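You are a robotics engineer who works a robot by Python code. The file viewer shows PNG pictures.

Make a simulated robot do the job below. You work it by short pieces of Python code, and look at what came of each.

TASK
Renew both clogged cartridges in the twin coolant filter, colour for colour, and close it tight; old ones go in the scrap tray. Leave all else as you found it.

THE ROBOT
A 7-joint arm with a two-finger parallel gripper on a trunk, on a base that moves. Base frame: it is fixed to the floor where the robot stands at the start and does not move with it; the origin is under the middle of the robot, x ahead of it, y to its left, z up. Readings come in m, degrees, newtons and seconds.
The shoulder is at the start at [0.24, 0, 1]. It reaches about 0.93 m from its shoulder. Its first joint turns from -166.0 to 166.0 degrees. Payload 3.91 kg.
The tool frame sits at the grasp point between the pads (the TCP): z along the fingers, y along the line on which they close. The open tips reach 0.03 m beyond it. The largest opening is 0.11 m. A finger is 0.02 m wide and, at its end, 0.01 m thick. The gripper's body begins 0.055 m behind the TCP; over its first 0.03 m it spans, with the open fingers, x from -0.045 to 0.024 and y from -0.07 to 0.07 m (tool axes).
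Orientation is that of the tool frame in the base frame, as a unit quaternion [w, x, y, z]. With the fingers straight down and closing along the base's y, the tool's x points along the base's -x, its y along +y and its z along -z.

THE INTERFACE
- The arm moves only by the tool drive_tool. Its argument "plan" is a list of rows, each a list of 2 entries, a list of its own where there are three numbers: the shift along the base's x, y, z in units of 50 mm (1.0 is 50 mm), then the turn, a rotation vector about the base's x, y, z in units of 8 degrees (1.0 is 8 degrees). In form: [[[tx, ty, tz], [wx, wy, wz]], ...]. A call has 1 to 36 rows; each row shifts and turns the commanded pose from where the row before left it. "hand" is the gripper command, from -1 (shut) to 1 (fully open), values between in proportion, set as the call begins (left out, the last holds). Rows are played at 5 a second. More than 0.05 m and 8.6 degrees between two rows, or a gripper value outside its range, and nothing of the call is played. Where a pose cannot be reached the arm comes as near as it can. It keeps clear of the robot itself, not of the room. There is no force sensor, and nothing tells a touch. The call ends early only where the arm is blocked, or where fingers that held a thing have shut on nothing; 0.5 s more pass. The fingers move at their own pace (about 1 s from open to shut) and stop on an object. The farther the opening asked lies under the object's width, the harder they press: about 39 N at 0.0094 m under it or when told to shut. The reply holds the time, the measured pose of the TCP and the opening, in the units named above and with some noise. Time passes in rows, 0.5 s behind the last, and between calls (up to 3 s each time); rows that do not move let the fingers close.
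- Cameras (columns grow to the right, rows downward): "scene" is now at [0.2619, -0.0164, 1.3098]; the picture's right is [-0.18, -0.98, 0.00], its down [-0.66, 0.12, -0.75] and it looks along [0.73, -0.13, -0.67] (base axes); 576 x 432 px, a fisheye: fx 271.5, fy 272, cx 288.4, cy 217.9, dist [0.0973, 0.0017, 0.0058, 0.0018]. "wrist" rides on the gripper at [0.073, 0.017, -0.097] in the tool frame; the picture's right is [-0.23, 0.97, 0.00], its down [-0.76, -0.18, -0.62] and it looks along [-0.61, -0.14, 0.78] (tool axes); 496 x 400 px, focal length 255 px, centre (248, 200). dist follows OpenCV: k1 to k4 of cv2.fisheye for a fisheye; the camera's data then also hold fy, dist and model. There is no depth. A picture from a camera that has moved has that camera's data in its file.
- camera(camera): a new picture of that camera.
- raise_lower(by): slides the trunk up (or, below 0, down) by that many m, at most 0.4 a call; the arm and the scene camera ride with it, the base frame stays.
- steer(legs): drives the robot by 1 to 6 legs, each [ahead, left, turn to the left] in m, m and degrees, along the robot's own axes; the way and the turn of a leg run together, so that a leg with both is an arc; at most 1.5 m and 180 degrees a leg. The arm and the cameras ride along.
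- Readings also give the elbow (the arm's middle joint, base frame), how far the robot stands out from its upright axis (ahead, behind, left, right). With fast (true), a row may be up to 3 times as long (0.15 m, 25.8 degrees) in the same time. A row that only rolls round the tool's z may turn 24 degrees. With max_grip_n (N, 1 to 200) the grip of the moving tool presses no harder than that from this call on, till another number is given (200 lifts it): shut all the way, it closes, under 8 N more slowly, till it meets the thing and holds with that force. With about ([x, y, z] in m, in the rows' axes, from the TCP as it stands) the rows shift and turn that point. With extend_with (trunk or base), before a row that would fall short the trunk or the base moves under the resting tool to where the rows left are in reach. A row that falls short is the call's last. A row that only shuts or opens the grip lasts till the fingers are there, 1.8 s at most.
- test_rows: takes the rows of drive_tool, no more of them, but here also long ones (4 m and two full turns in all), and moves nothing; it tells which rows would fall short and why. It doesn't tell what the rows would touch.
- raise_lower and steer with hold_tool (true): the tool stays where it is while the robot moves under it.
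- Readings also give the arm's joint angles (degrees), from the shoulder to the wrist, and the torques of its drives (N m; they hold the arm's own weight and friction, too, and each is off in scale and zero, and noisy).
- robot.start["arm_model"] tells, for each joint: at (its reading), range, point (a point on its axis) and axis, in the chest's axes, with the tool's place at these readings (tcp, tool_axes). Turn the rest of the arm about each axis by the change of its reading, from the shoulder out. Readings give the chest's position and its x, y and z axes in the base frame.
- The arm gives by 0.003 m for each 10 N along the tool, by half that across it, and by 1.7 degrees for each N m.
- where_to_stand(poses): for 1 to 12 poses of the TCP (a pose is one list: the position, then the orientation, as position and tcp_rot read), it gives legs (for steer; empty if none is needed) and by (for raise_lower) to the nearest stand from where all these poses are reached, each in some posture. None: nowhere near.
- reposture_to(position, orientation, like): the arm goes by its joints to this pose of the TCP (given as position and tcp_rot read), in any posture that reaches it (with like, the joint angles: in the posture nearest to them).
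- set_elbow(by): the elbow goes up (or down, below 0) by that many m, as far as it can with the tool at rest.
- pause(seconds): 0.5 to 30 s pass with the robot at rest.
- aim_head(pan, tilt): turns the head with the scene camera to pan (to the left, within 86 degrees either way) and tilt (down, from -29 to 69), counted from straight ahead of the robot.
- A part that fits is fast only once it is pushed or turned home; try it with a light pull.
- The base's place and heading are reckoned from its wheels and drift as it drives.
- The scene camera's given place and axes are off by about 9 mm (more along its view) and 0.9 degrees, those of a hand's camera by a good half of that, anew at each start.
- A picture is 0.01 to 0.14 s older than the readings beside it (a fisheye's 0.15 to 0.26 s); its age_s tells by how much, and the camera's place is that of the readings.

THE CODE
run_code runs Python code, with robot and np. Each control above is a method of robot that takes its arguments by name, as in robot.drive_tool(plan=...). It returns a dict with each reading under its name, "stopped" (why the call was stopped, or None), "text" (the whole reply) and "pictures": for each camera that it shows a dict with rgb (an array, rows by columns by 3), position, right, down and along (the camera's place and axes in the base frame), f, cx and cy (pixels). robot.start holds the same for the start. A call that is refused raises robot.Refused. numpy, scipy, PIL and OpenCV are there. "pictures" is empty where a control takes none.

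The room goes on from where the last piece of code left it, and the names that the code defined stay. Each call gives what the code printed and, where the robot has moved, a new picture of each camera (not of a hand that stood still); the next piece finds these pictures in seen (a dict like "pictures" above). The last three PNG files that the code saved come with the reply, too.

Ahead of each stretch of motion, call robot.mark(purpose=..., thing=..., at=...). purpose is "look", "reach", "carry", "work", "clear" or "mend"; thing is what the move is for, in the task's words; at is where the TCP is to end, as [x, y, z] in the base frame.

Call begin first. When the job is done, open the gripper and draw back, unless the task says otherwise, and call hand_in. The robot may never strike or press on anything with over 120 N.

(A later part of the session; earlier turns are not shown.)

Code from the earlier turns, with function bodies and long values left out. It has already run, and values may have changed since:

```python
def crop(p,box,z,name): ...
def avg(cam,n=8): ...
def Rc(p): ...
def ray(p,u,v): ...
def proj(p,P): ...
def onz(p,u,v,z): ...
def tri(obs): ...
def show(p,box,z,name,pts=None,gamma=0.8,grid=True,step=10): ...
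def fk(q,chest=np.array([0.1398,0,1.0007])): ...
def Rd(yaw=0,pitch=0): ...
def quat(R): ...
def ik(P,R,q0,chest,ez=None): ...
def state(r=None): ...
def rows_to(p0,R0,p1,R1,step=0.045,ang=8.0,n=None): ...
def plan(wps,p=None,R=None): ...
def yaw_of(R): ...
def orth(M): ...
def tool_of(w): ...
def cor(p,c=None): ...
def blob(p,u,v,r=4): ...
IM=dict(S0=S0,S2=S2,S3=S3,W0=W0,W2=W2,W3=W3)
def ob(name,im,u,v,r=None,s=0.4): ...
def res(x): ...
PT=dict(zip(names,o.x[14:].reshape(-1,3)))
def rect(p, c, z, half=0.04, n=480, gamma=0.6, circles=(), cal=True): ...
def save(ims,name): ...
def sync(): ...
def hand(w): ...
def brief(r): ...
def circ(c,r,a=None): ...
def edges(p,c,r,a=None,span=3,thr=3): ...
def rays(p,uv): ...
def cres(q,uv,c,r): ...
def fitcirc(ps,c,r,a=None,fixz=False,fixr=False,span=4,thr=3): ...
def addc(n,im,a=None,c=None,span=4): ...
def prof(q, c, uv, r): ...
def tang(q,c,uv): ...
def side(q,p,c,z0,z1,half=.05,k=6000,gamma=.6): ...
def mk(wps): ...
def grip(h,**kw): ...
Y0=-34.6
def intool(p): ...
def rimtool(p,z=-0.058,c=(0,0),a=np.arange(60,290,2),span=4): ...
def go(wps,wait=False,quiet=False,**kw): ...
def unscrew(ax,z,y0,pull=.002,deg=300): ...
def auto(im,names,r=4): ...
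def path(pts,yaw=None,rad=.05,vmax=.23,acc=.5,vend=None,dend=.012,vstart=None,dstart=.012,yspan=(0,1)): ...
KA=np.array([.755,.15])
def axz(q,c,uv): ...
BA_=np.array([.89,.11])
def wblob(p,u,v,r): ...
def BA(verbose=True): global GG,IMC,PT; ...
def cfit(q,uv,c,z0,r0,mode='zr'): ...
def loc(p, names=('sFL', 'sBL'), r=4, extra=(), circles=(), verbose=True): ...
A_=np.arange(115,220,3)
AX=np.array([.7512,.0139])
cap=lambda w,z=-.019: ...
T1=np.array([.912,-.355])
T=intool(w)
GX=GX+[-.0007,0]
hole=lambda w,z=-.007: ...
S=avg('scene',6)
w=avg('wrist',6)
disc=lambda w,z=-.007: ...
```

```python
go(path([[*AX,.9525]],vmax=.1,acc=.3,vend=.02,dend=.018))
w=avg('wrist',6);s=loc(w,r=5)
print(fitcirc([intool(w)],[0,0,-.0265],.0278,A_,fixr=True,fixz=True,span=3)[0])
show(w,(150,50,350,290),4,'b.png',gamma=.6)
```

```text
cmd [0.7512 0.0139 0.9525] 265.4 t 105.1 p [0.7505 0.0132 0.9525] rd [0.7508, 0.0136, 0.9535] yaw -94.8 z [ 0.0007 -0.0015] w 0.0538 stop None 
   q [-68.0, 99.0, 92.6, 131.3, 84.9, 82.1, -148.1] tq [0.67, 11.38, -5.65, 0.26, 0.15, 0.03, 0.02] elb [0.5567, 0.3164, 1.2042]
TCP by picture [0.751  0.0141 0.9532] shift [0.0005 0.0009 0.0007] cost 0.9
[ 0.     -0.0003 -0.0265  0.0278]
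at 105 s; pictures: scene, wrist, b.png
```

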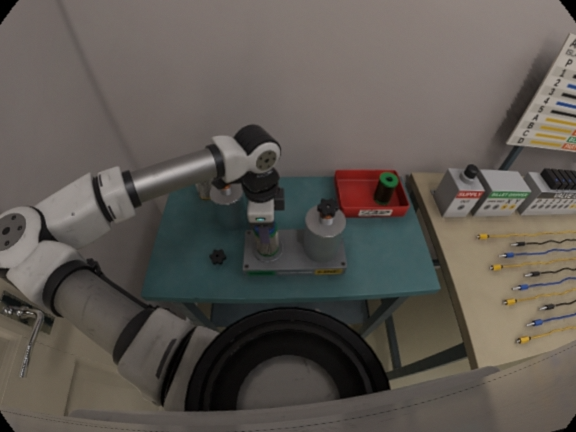

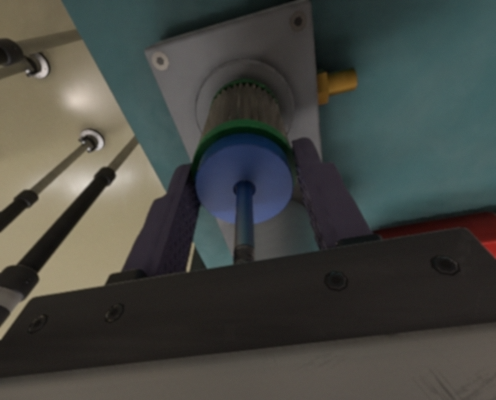

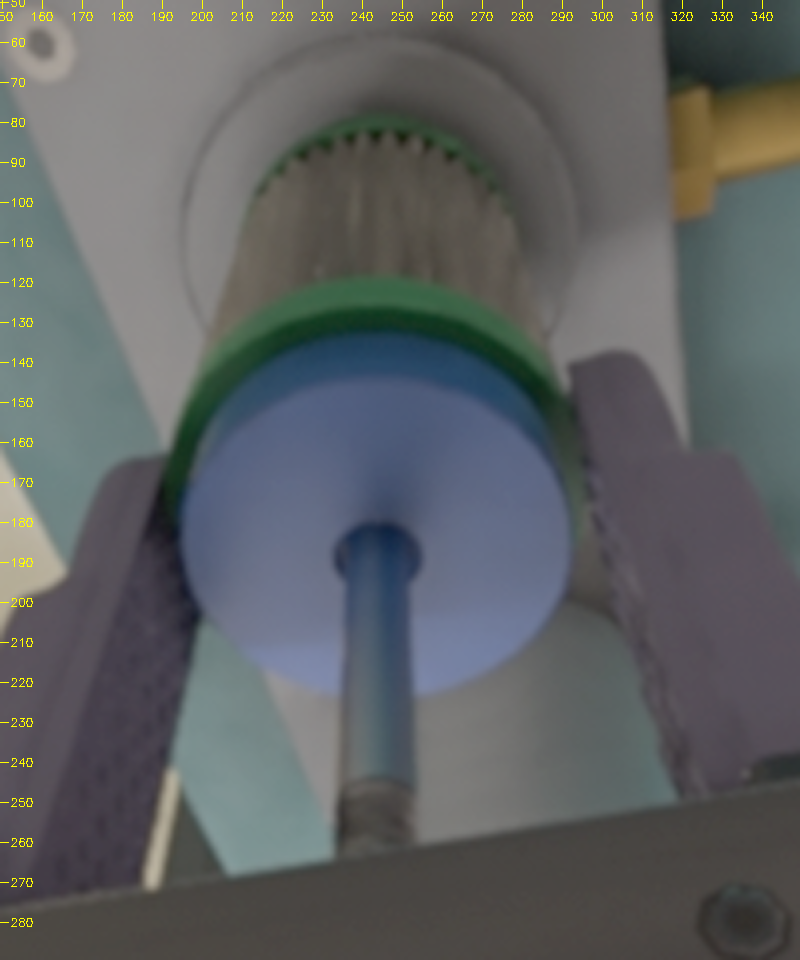

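```python
robot.mark(purpose='clear',thing='new green cartridge',at=[*AX,1.05])
grip(hand(.070))
robot.mark(purpose='reach',thing='filter bowl (green side)',at=[*BA_,.956])
go(path([[*AX,1.065],[*BA_,1.06],[*BA_,.956]],rad=[.025,.06],vend=.04))
w=avg('wrist',6);print(rimtool(w,z=-.034,a=np.arange(110,250,2)));S=avg('scene',6)
wash=lambda w,z=-.006:fitcirc([intool(w)],[0,0,z],.005,fixz=True,span=3)[0]
print(wash(w),wash(IM['W16']),rimtool(IM['W16'],z=-.034,a=np.arange(110,250,2)))
show(w,(130,20,370,260),4,'b.png',gamma=.6);show(S,(210,160,330,280),6,'a.png',gamma=.6)
```

```text
t 105.9 p [0.7503 0.0132 0.9507] rd [0.7507, 0.0138, 0.9504] yaw -94.7 z [-0.0004 -0.0003] w 0.0699 stop None 
   q [-68.0, 98.9, 92.9, 131.3, 85.1, 82.0, -148.1] tq [-0.2, 12.61, -7.08, 0.72, 0.09, 0.07, -0.07] elb [0.5575, 0.3129, 1.2038]
cmd [0.89  0.11  0.956] 265.4 t 108.5 p [0.8902 0.1095 0.9549] rd [0.8891, 0.1102, 0.9549] yaw -94.8 z [-0.0036  0.0005] w 0.0699 stop None 
   q [-63.1, 95.6, 93.2, 101.2, 85.1, 85.8, -123.1] tq [-0.48, 16.31, -8.15, 0.73, 0.14, 0.04, -0.03] elb [0.5819, 0.3027, 1.1824]
(array([-0.0004, -0.0005, -0.0351]), 69, np.float64(0.18))
[-0.0004 -0.0009 -0.006   0.0051] [ 0.0003 -0.0005 -0.006   0.0052] (array([-0.0003, -0.    , -0.0355]), 70, np.float64(0.11))
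at 108 s; pictures: scene, wrist, b.png, a.png
```

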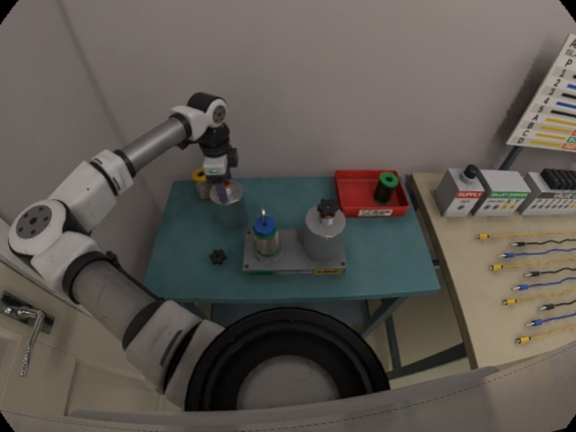

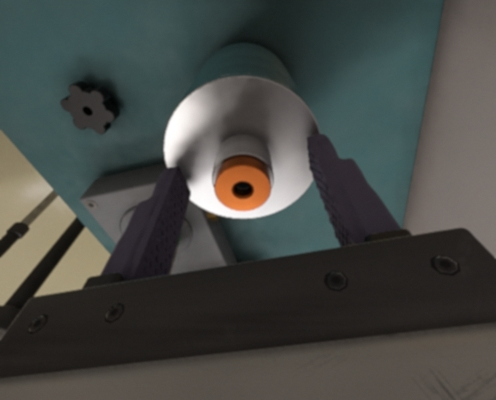

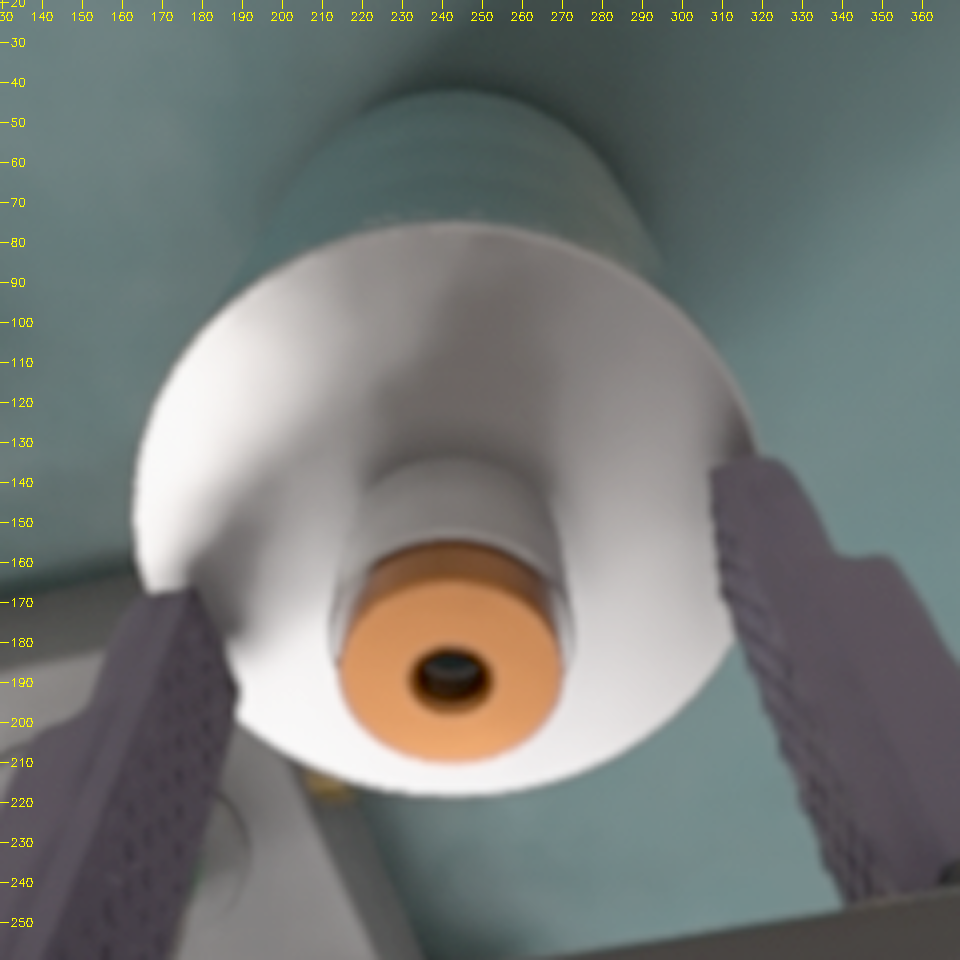

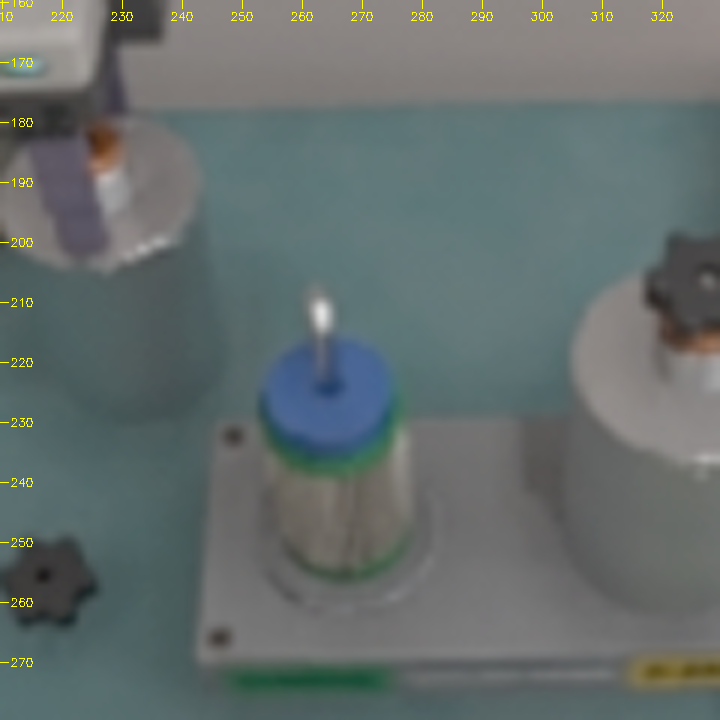

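```python
grip(-1)
w=avg('wrist',4);print(wash(w))
robot.mark(purpose='carry',thing='filter bowl (green side)',at=[*AX,.995])
go(path([[*BA_,1.198],[*AX,1.198],[*AX,1.05]],rad=[.07,.025],vmax=.18,acc=.3))
w=avg('wrist',6);s=loc(w);print(wash(w),rimtool(w,z=-.034,a=np.arange(110,250,2)))
show(w,(130,20,370,260),4,'b.png',gamma=.6)
```

```text
t 109.4 p [0.8893 0.1096 0.9542] rd [0.8887, 0.1104, 0.955] yaw -94.7 z [-0.0007 -0.0013] w 0.0319 stop None 
   q [-63.2, 95.6, 93.2, 101.3, 85.1, 85.7, -123.1] tq [-0.13, 16.77, -8.58, 0.59, 0.23, -0.08, -0.07] elb [0.584, 0.3049, 1.1814]
[-0.0002 -0.0004 -0.006   0.0051]
cmd [0.7512 0.0139 1.05  ] 265.4 t 113.4 p [0.7509 0.0137 1.0475] rd [0.7493, 0.0144, 1.0471] yaw -94.8 z [-0.0013  0.0001] w 0.0318 stop None 
   q [-70.0, 107.1, 80.0, 128.7, 70.5, 86.9, -145.0] tq [-0.19, 13.21, -8.61, -2.42, -0.06, 0.18, -0.03] elb [0.5435, 0.3067, 1.2628]
TCP by picture [0.7507 0.0139 1.0473] shift [-0.0002  0.0001 -0.0002] cost 0.1
[-0.0002 -0.0005 -0.006   0.0051] (array([-0.0001, -0.0001, -0.0367]), 69, np.float64(0.15))
at 113 s; pictures: scene, wrist, b.png
```

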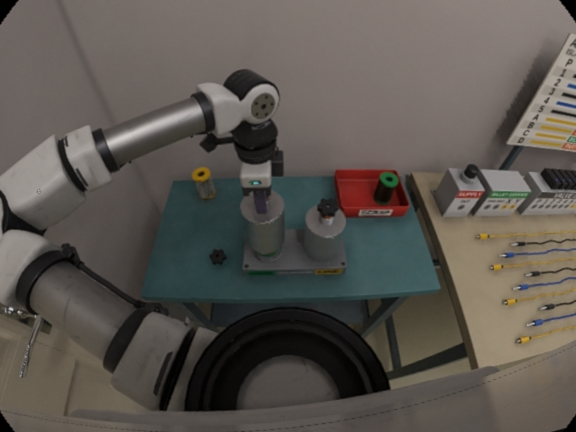

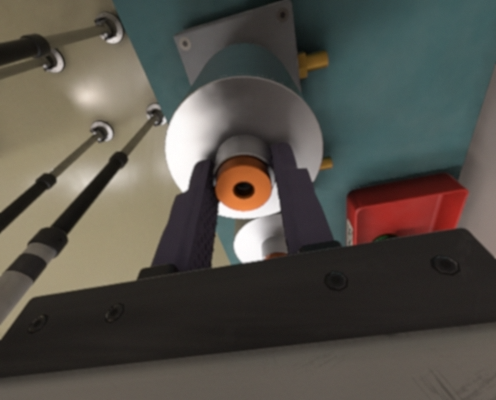

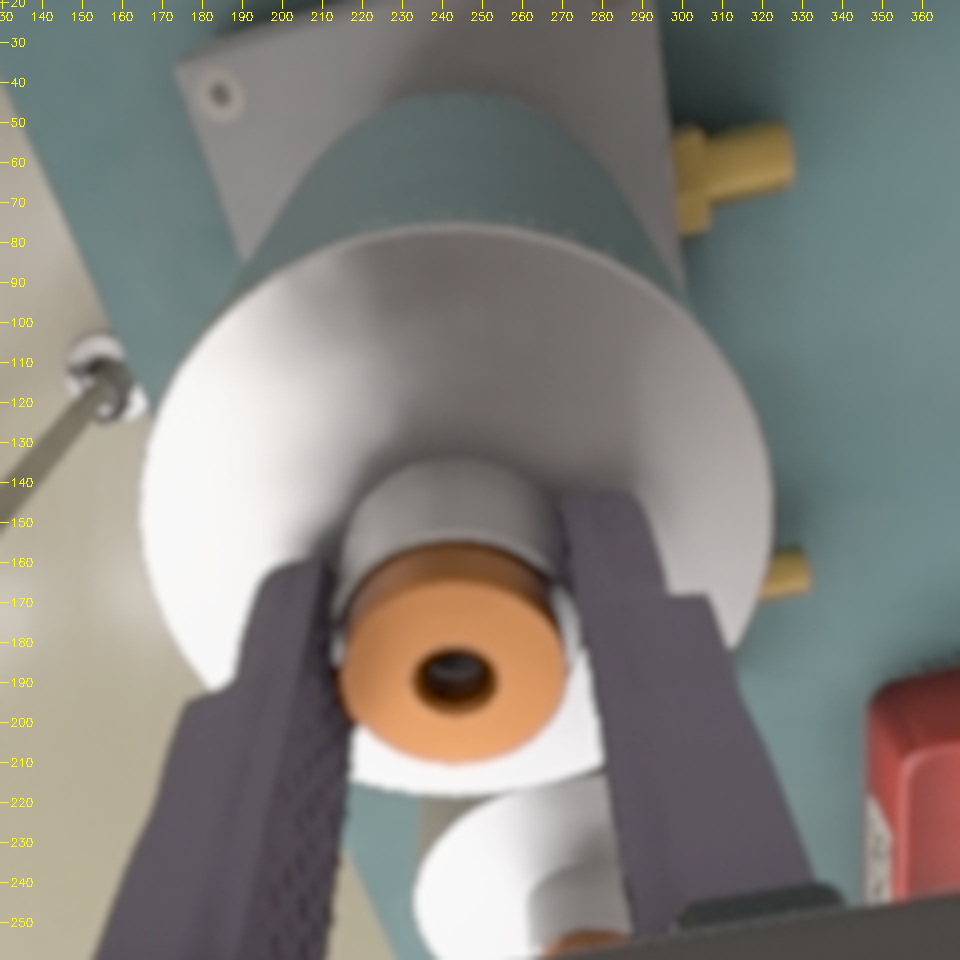

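```python
AXb=AX+[.0004,0]
go([([*AXb,1.033],None,.0045)])
w=avg('wrist',4);s=loc(w);print(wash(w))
assert tool_of(s)[0][2]<1.034
go([([*AXb,1.010],None,.004)])
w=avg('wrist',4);s=loc(w);print(wash(w))
show(w,(130,20,370,260),4,'b.png',gamma=.6)
```

```text
cmd [0.7516 0.0139 1.033 ] 265.4 t 114.5 p [0.7516 0.0141 1.0307] rd [0.753, 0.0139, 1.0305] yaw -94.7 z [-0.0003  0.    ] w 0.0318 stop None 
   q [-69.7, 106.3, 82.3, 129.3, 72.5, 85.5, -145.4] tq [-0.16, 12.27, -8.17, -1.92, 0.11, 0.06, 0.0] elb [0.5437, 0.3093, 1.256]
TCP by picture [0.7516 0.0142 1.031 ] shift [0.0001 0.0001 0.0003] cost 0.2
[-0.0002 -0.0005 -0.006   0.0051]
cmd [0.7516 0.0139 1.01  ] 265.4 t 116.2 p [0.7502 0.0141 1.0088] rd [0.7513, 0.0145, 1.0089] yaw -94.7 z [-0.0012 -0.0013] w 0.0318 stop None 
   q [-69.3, 105.1, 85.6, 130.2, 75.6, 83.6, -146.1] tq [0.05, 13.46, -8.53, -1.2, 0.09, 0.11, -0.04] elb [0.5463, 0.311, 1.2452]
TCP by picture [0.7513 0.0143 1.0084] shift [ 0.0011  0.0002 -0.0005] cost 0.7
[-0.0007 -0.0001 -0.006   0.0046]
at 116 s; pictures: scene, wrist, b.png
```

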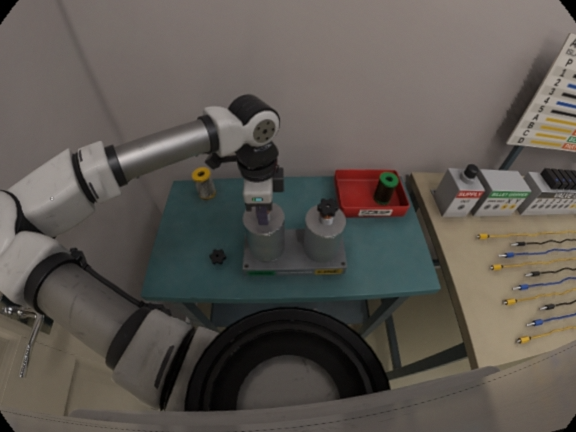

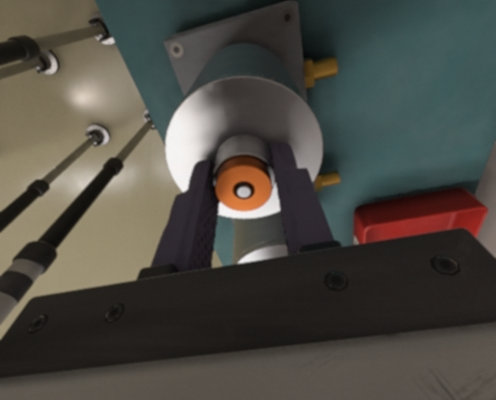

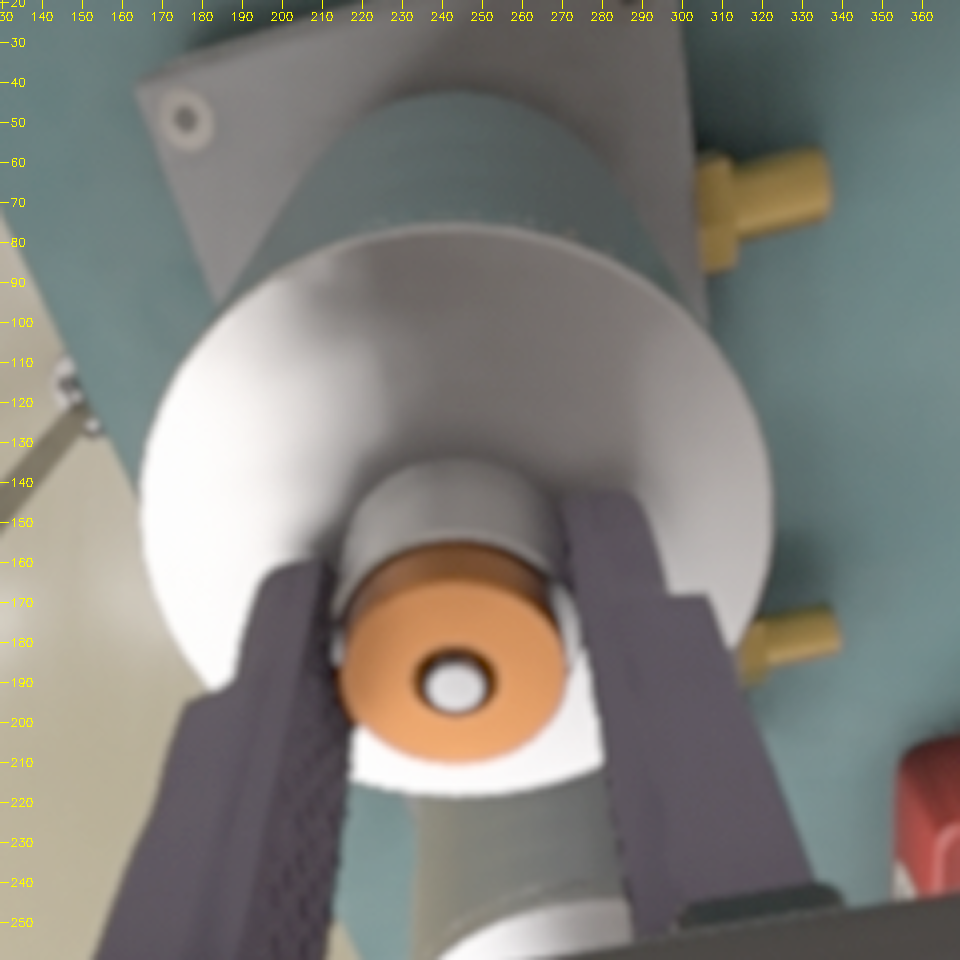

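```python
go([([*AX,.9935],None,.0042)])
w=avg('wrist',4);s=loc(w,('sFL',))
robot.mark(purpose='clear',thing='filter bowl (green side)',at=[*AX,1.05])
grip(hand(.060))
w=avg('wrist',6);s=loc(w,('sFL','sBL'))
print('rim now',fitcirc([s],PT['rimA'],.0449,np.arange(15,155,2),fixr=True)[0],'before',fitcirc([loc(IM['W13'])],PT['rimA'],.0449,np.arange(15,155,2),fixr=True)[0])
show(w,(130,20,370,260),4,'b.png',gamma=.6)
```

```text
cmd [0.7512 0.0139 0.9935] 265.4 t 117.2 p [0.7501 0.0121 0.9937] rd [0.7513, 0.0156, 0.9945] yaw -94.8 z [-0.0003 -0.0013] w 0.0318 stop None 
   q [-69.0, 104.3, 87.8, 130.7, 77.6, 82.4, -146.5] tq [0.52, 11.52, -5.6, -0.33, -0.17, 0.33, -0.01] elb [0.5496, 0.3105, 1.239]
TCP by picture [0.751  0.0142 0.9935] shift [ 0.0009  0.0021 -0.0002] cost 1.7
t 118.2 p [0.7507 0.0139 0.9912] rd [0.7512, 0.015, 0.9921] yaw -94.6 z [ 0.0004 -0.001 ] w 0.0595 stop None 
   q [-68.9, 104.2, 88.1, 130.7, 77.9, 82.2, -146.6] tq [-0.26, 11.84, -6.73, -0.34, 0.08, 0.08, -0.04] elb [0.547, 0.3124, 1.2399]
TCP by picture [0.7513 0.0143 0.9914] shift [0.0006 0.0004 0.0002] cost 0.8
TCP by picture [0.7506 0.0135 0.9921] shift [0.0005 0.0002 0.0005] cost 0.4
rim now [0.7513 0.0144 0.9582 0.0449] before [0.7511 0.014  0.9583 0.0449]
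at 118 s; pictures: scene, wrist, b.png
```

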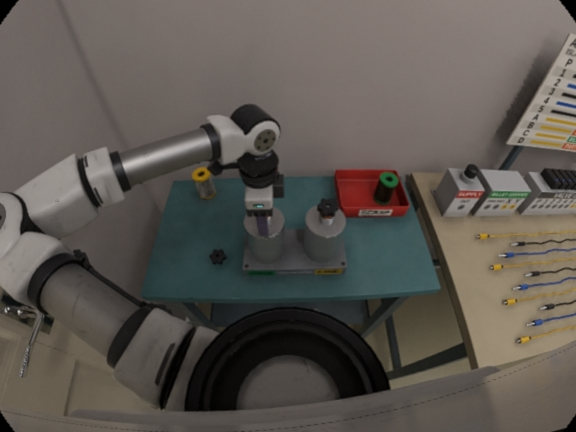

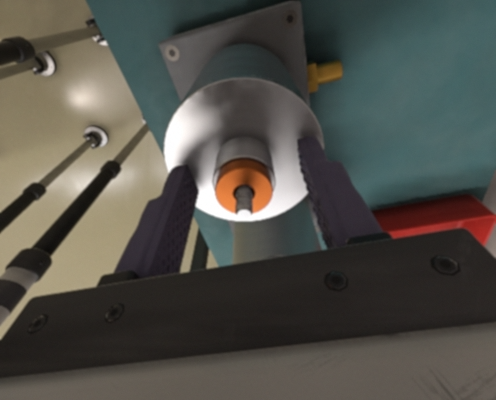

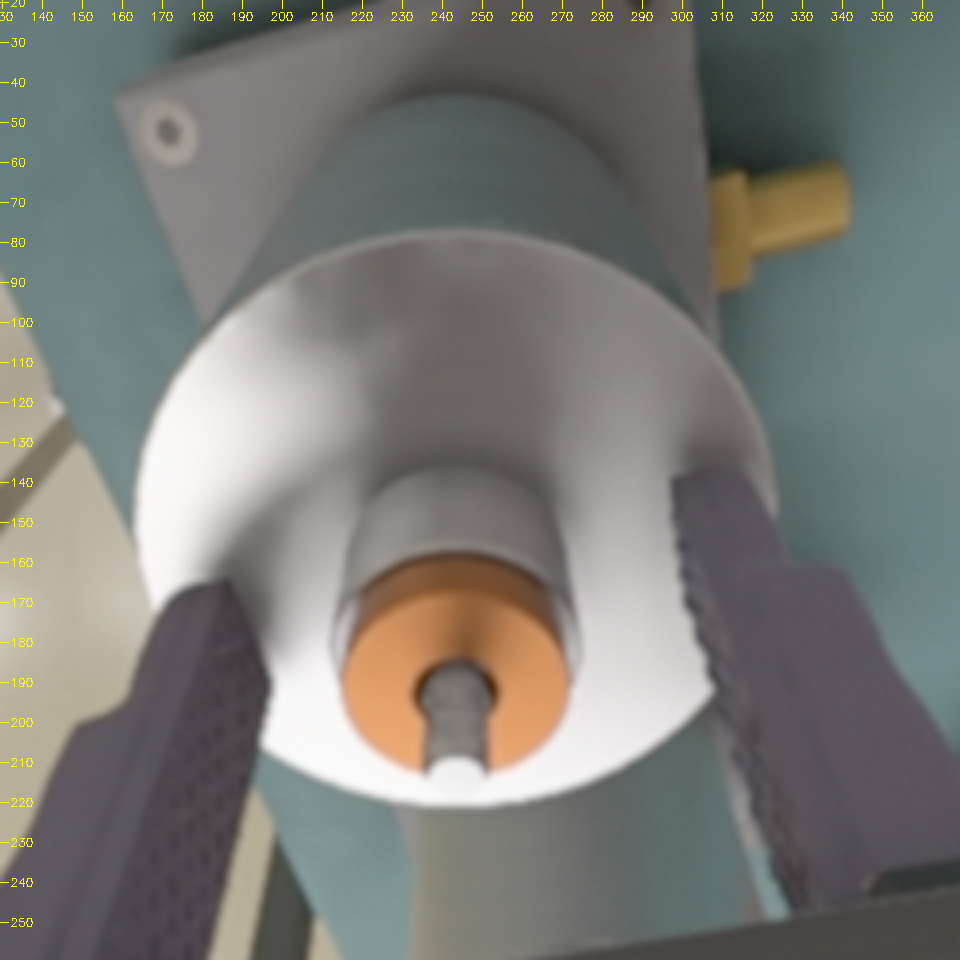

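```python
robot.mark(purpose='reach',thing='filter knob (green side)',at=[*KA,.833])
go(path([[*AX,1.062],[*KA,1.056],[*KA,.8335]],rad=[.025,.07],vend=.035))
w=avg('wrist',6)
def khole(w,z=-.012):
    u,v=blob(w,*proj(cor(intool(w)),np.array([0,0,z]))[0],11);return onz(cor(intool(w)),u,v,z),np.array([u,v])
print(khole(w),'refs',khole(IM['W6'],-.0095),khole(IM['W10'],-.0083))
show(w,(140,60,360,260),4,'b.png',gamma=.5)
```

```text
cmd [0.755  0.15   0.8335] 265.4 t 121.2 p [0.7542 0.1507 0.831 ] rd [0.7542, 0.1508, 0.8319] yaw -94.8 z [-0.0002  0.0026] w 0.0595 stop None 
   q [-83.1, 88.1, 107.4, 122.1, 101.1, 76.5, -125.9] tq [0.08, 13.58, -7.21, 2.43, 0.11, 0.04, -0.07] elb [0.4675, 0.3543, 1.127]
(array([ 0.0004,  0.0004, -0.012 ]), array([245.34, 183.72])) refs (array([ 0.0009, -0.0008, -0.0095]), array([243.17, 187.74])) (array([ 0.0002, -0.0003, -0.0083]), array([243.89, 187.86]))
at 121 s; pictures: scene, wrist, b.png
```

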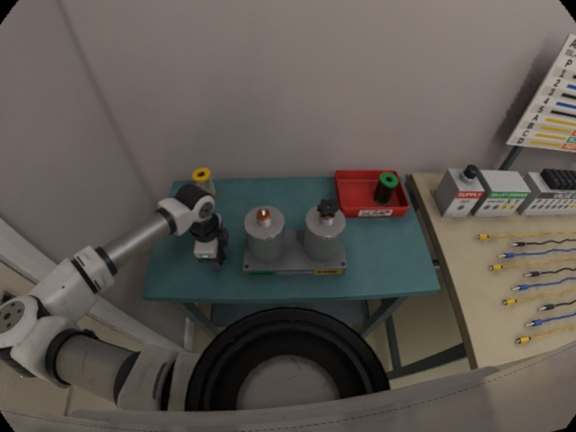

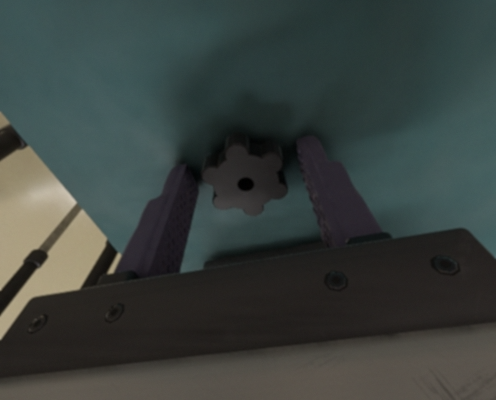

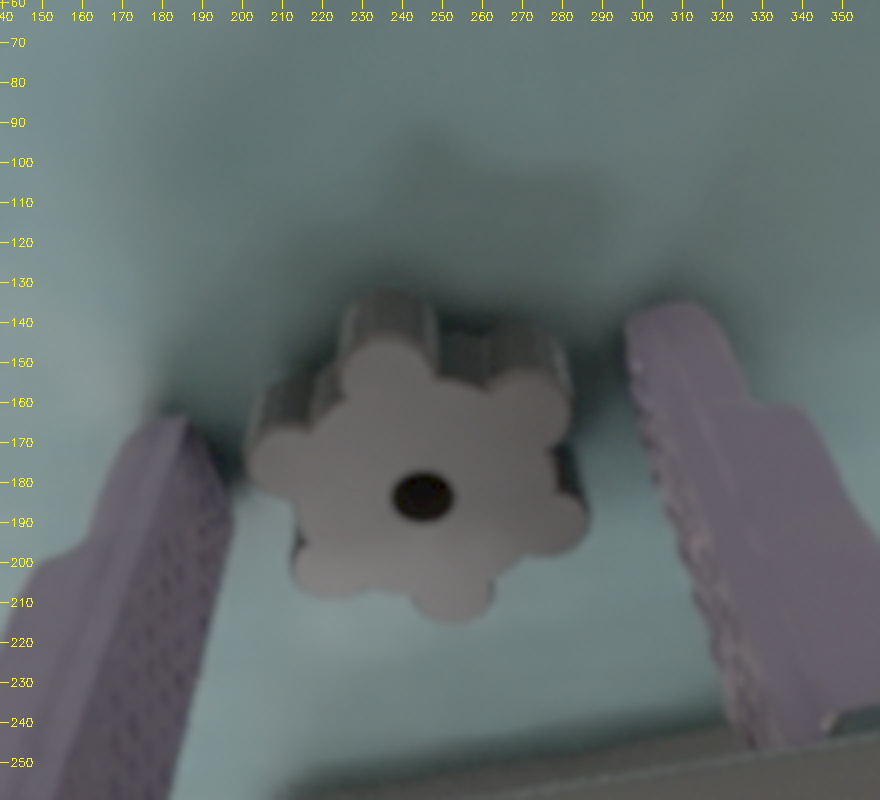

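```python
grip(-1)
robot.mark(purpose='carry',thing='filter knob (green side)',at=[*AX,1.025])
go(path([[*KA,1.08],[*AX,1.08],[*AX,1.043]],rad=[.07,.025],vend=.04))
w=avg('wrist',6);s=loc(w);print(khole(w,-.0115),rimtool(w,z=-.082))
show(w,(140,20,360,260),4,'b.png',gamma=.6)
```

```text
t 122.6 p [0.7545 0.1508 0.8311] rd [0.7546, 0.1509, 0.832] yaw -94.8 z [0.0006 0.0026] w 0.0403 stop None 
   q [-83.1, 88.0, 107.3, 122.0, 101.1, 76.4, -125.9] tq [0.1, 13.82, -7.15, 2.56, 0.05, 0.13, -0.03] elb [0.4675, 0.3543, 1.127]
cmd [0.7512 0.0139 1.043 ] 265.4 t 125.5 p [0.7516 0.0139 1.0403] rd [0.7516, 0.0146, 1.0413] yaw -94.8 z [-0.0011  0.0006] w 0.0403 stop None 
   q [-70.1, 107.8, 81.5, 128.9, 70.9, 85.3, -144.8] tq [-0.32, 11.74, -7.1, -1.38, 0.02, 0.08, 0.0] elb [0.5381, 0.3078, 1.2646]
TCP by picture [0.7517 0.0143 1.0404] shift [0.     0.0004 0.0002] cost 0.1
(array([ 0.0001, -0.0001, -0.0115]), array([244.14, 184.03])) (array([ 0.0003, -0.0004, -0.0822]), 115, np.float64(0.1))
at 125 s; pictures: scene, wrist, b.png
```

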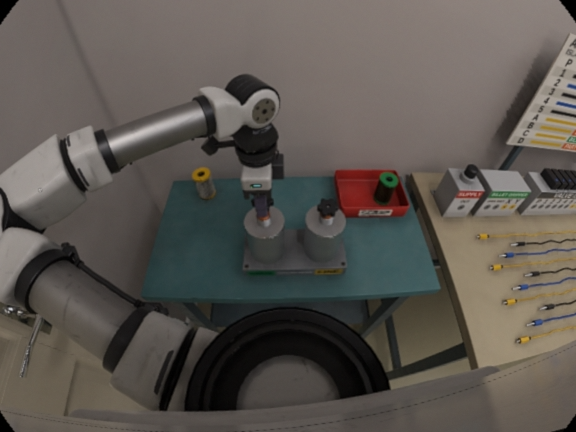

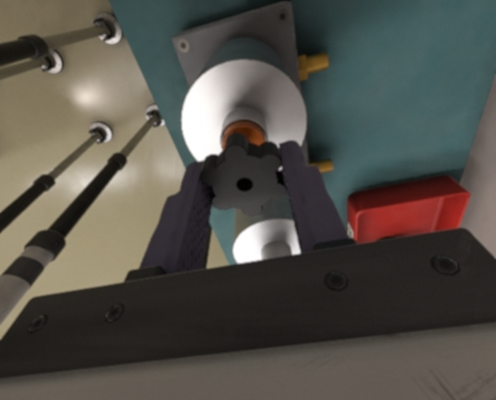

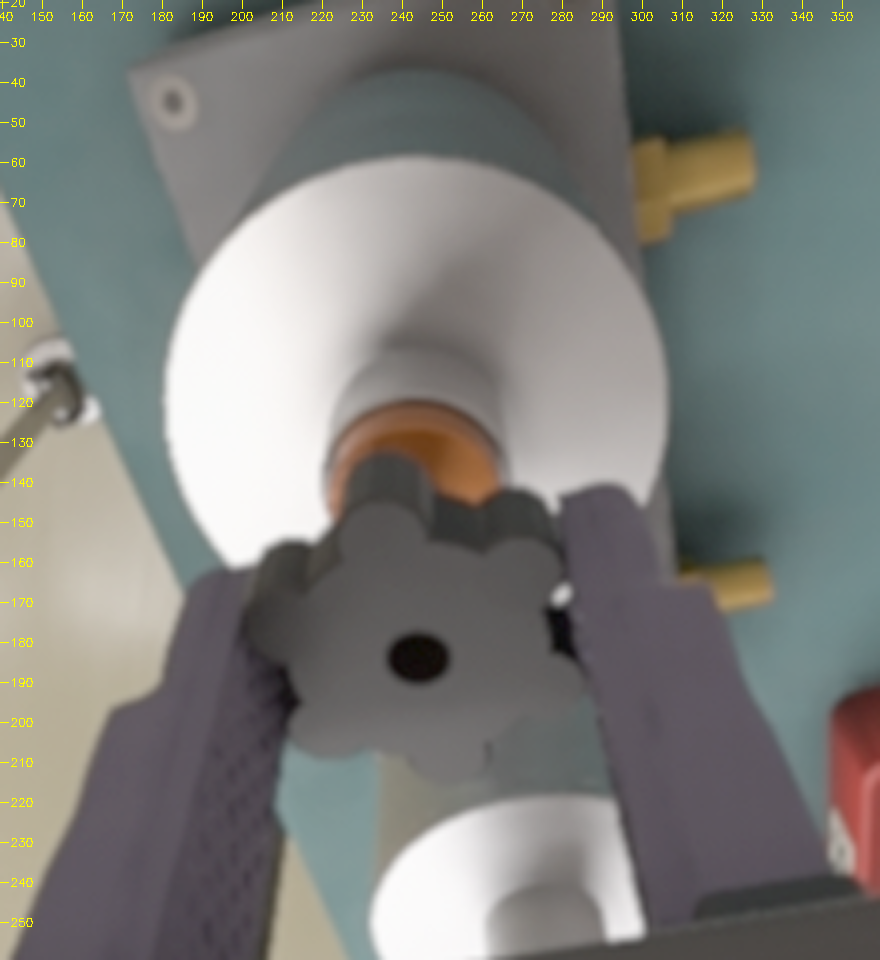

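```python
AXk=np.array([.7508,.0137])
go([([*AXk,1.039],None,.005),([*AXk,1.025],None,.0035)])
w=avg('wrist',6);s=loc(w);print(khole(w,-.0115),rimtool(w,z=-.066))
show(w,(140,20,360,260),4,'b.png',gamma=.6)
```

```text
cmd [0.7508 0.0137 1.025 ] 265.4 t 126.7 p [0.7508 0.0147 1.0258] rd [0.7506, 0.0154, 1.0265] yaw -94.8 z [ 0.0019 -0.0006] w 0.0403 stop None 
   q [-69.8, 107.0, 83.7, 129.7, 73.0, 83.9, -145.3] tq [0.93, 10.47, -5.07, -0.18, -0.39, 0.05, 0.0] elb [0.5433, 0.3103, 1.2586]
TCP by picture [0.7511 0.0148 1.0254] shift [ 0.0003  0.0002 -0.0004] cost 0.3
(array([ 0.0001, -0.0001, -0.0115]), array([244.15, 184.  ])) (array([ 0.0005, -0.0001, -0.0668]), 112, np.float64(0.2))
at 127 s; pictures: scene, wrist, b.png
```

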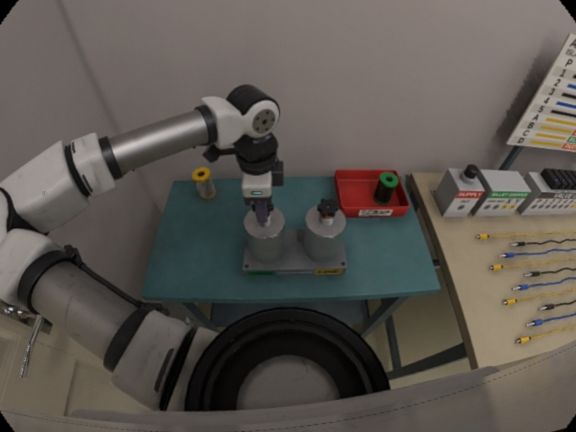

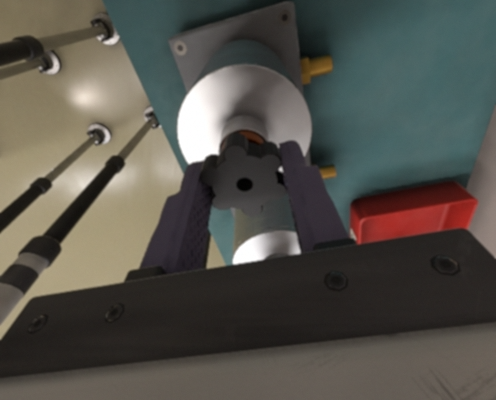

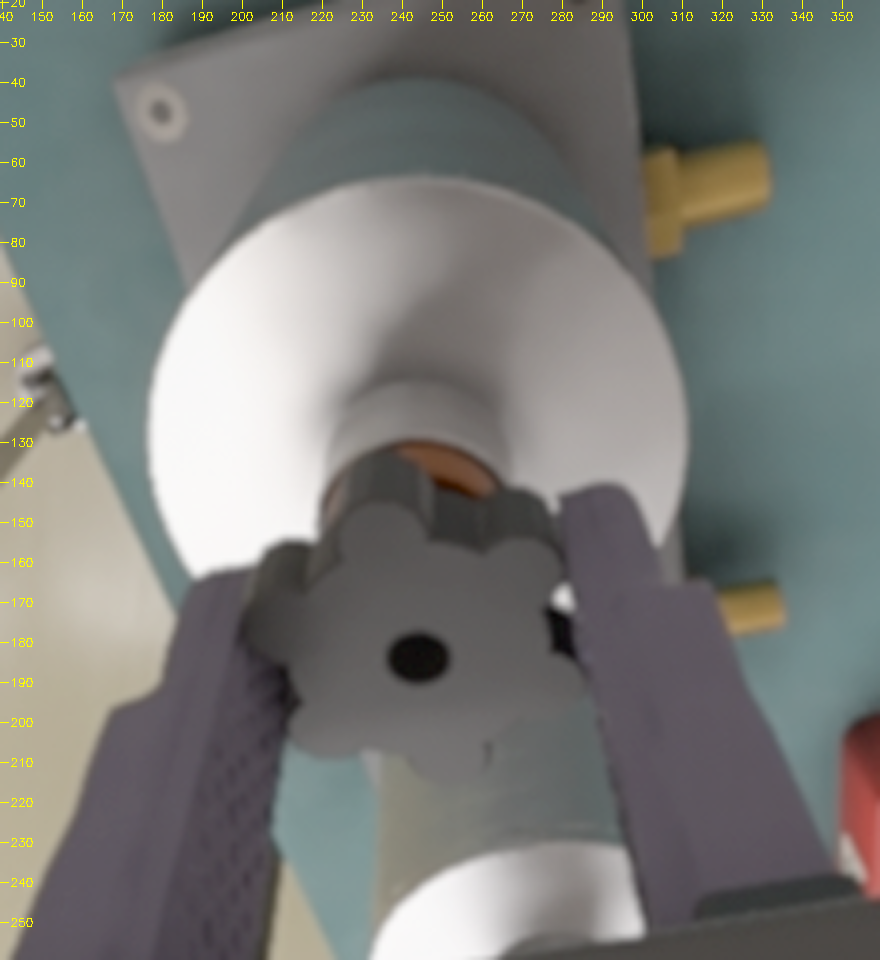

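```python
robot.mark(purpose='work',thing='filter knob (green side)',at=[*AX,1.02])
go([([*AX,1.0245],Y0+270,.045,10),([*AX,1.0238],Y0,.045,24)],fast=True)
w=avg('wrist',6);print(khole(w,-.0115),rimtool(w,z=-.066))
show(w,(140,60,360,260),4,'b.png',gamma=.6)
```

```text
cmd [0.7512 0.0139 1.0238] -34.6 t 130.1 p [0.7518 0.0146 1.0239] rd [0.7513, 0.014, 1.0253] yaw -34.3 z [0.0007 0.0028] w 0.0403 stop None 
   q [-67.4, 92.5, 77.5, 129.7, 80.0, 97.9, 150.9] tq [-0.19, 11.07, -4.56, 0.42, 0.04, 0.26, 0.06] elb [0.5609, 0.3178, 1.1723]
(array([ 0.0001, -0.0002, -0.0115]), array([243.94, 184.06])) (array([ 0.0009,  0.0003, -0.0658]), 111, np.float64(0.19))
at 130 s; pictures: scene, wrist, b.png
```

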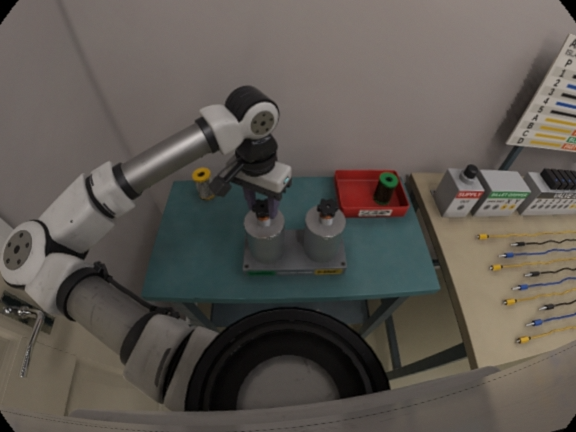

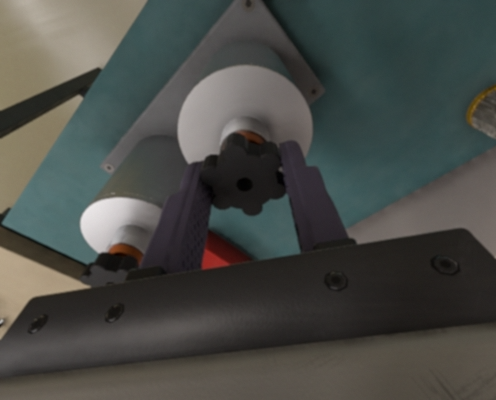

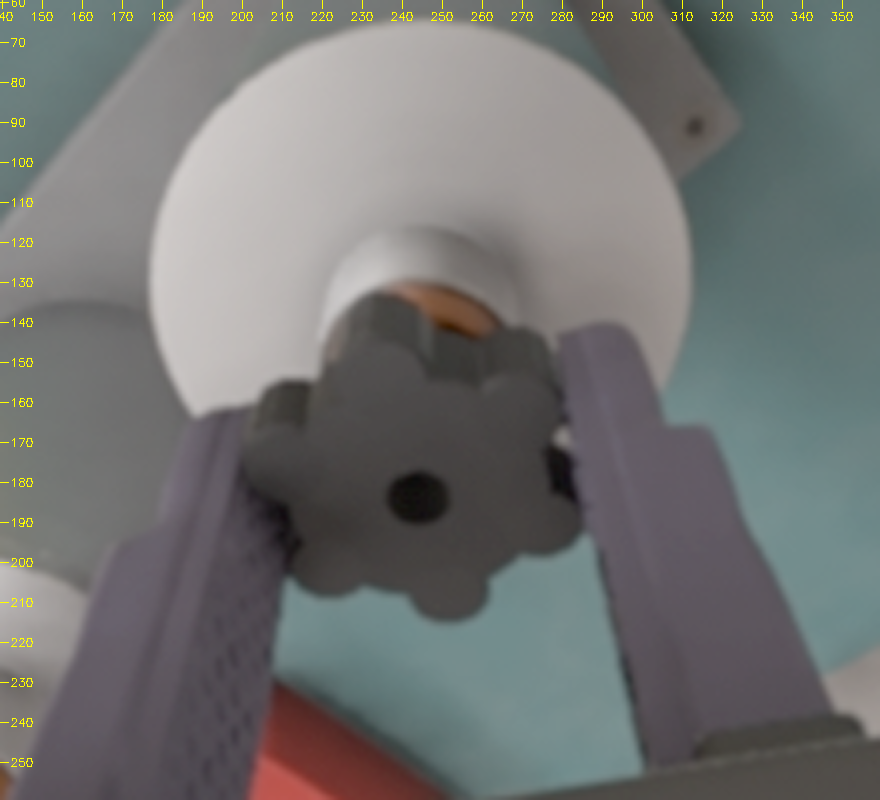

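```python
def kheight(w,z=-.062,zk=-.0105):
    T=intool(w);m=rimtool(w,z=z)[0]
    x=fitcirc([T],[m[0],m[1],zk],.0042,np.r_[np.arange(-110,85,6)],fixz=True,span=3,thr=2)[0]
    uv=proj(cor(T),x[:3])[0];return round(tang(cor(T),m,uv)[1]-m[2],4)
print('tight',kheight(IM['W5'],-.058,-.009),kheight(IM['W6'],-.058,-.009),'300',kheight(IM['W8'],-.059,-.009),'600',kheight(IM['W9'],-.06,-.009),'now',kheight(w,-.066,-.012))
def screw(ax,z,y0,deg=300):
    go([(None,y0+300),([*ax,z],None)],wait=True,hand=hand(.054),quiet=True)
    r=go([([*ax,z-.00125*deg/360-.0003],y0+300-deg,.045,24)],wait=True,hand=-1,fast=True)
    w=avg('wrist',5);print('knob height',kheight(w,-(z-.962),-.0095));return w,r
tot=300
for i in range(3):
    w,r=screw(AX,1.0238-i*.00104,Y0);tot+=300
    if abs(r['joint torques'][6])>.3:break
print(tot)
```

```text
tight 0.049 0.0487 300 0.0503 600 0.0514 now 0.0536
cmd [0.7512 0.0139 1.0225] -34.6 t 137.7 p [0.7517 0.015  1.0206] rd [0.7506, 0.0145, 1.0213] yaw -34.7 z [ 0.0001 -0.0031] w 0.04 stop None 
   q [-67.2, 90.5, 77.2, 129.9, 81.3, 99.3, 151.0] tq [-0.1, 12.15, -7.04, 0.2, -0.2, -0.06, 0.02] elb [0.5652, 0.3138, 1.1615]
knob height 0.0527
cmd [0.7512 0.0139 1.0214] -34.6 t 145.1 p [0.7524 0.013  1.019 ] rd [0.7531, 0.0147, 1.0197] yaw -34.6 z [ 0.0049 -0.001 ] w 0.0403 stop None 
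   q [-67.2, 91.0, 77.3, 129.9, 81.2, 98.9, 150.9] tq [0.26, 12.26, -6.46, 1.05, -0.49, 0.44, 0.03] elb [0.5616, 0.3129, 1.1639]
knob height 0.0516
cmd [0.7512 0.0139 1.0204] -34.6 t 152.6 p [0.7517 0.0148 1.0182] rd [0.7501, 0.0147, 1.0194] yaw -34.9 z [ 0.0016 -0.0005] w 0.0401 stop None 
   q [-67.4, 91.9, 77.6, 129.9, 80.6, 98.1, 151.4] tq [0.25, 12.52, -6.66, -0.07, 0.09, 0.28, -0.03] elb [0.5629, 0.3154, 1.1676]
knob height 0.0506
1200
at 153 s; pictures: scene, wrist
```

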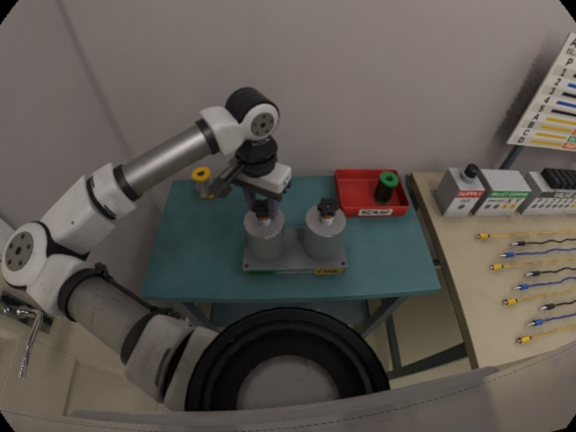

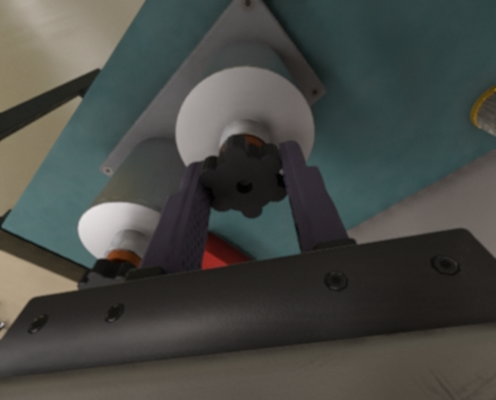

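```python
w,r=screw(AX,1.0207,Y0);tot+=300
show(w,(180,110,310,230),6,'a.png',gamma=.6);show(IM['W6'],(180,110,310,230),6,'b.png',gamma=.6)
```

```text
cmd [0.7512 0.0139 1.0194] -34.6 t 160.1 p [0.753  0.0146 1.0176] rd [0.7528, 0.0148, 1.017] yaw -32.2 z [0.005  0.0001] w 0.0406 stop None 
   q [-67.1, 90.7, 77.6, 129.9, 81.6, 98.9, 148.6] tq [0.47, 12.49, -6.84, 1.98, -0.17, 0.4, 1.16] elb [0.563, 0.3187, 1.1613]
knob height 0.0496
at 160 s; pictures: scene, wrist, a.png, b.png
```

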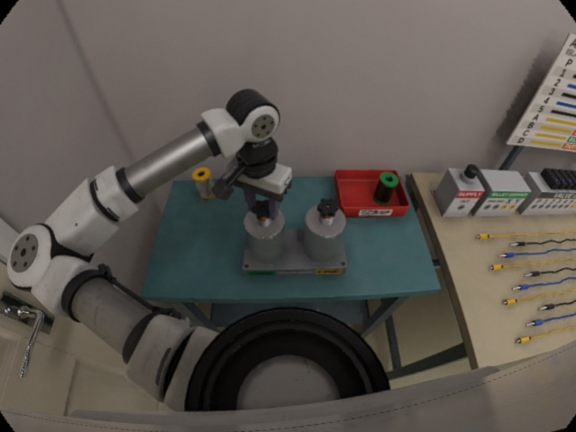

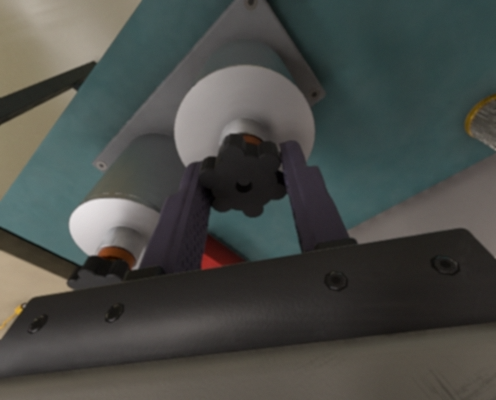

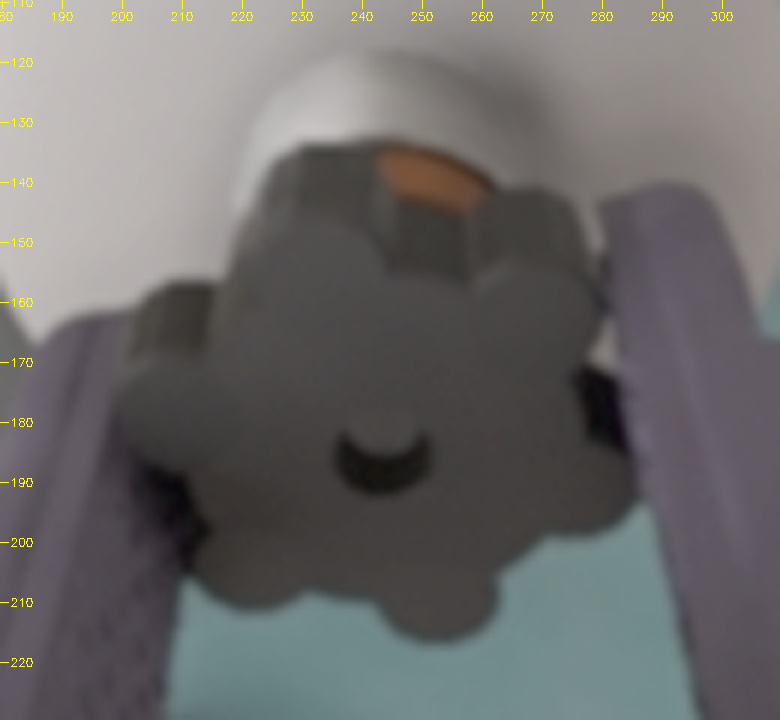

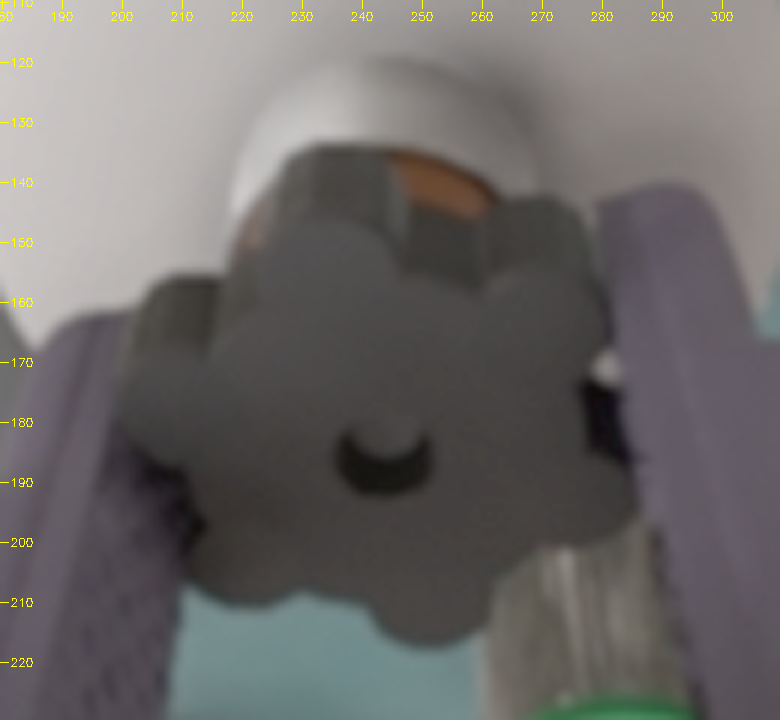

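```python
def kangle(w,c,z):
    # direction of the lobes (mod 60) from the far side's outline
    im=rect(w,c,z,.03,600,1.0);return im
w0=w
go([(None,Y0-6,.045,2)])
w=avg('wrist',6)
save([rect(loc(x,('sFR','sBL')),PT['kA'],1.0078,.03,480) for x in(IM['W6'],w0,w)],'a.png')
```

```text
cmd [0.7512 0.0139 1.0194] -40.6 t 161.1 p [0.7512 0.0146 1.0164] rd [0.7513, 0.0142, 1.0174] yaw -38.3 z [ 0.005  -0.0018] w 0.042 stop None 
   q [-67.3, 90.3, 77.4, 130.1, 81.7, 99.2, 154.6] tq [0.54, 12.51, -7.13, 1.72, -0.02, 0.36, 1.26] elb [0.5614, 0.3139, 1.1601]
TCP by picture [0.752  0.0137 1.0169] shift [0.0002 0.0005 0.    ] cost 0.2
TCP by picture [0.7513 0.0136 1.0174] shift [-0.0017 -0.001  -0.0002] cost 1.5
TCP by picture [0.7507 0.0144 1.0169] shift [-0.0005 -0.0002  0.0004] cost 2.5
at 161 s; pictures: scene, wrist, a.png
```

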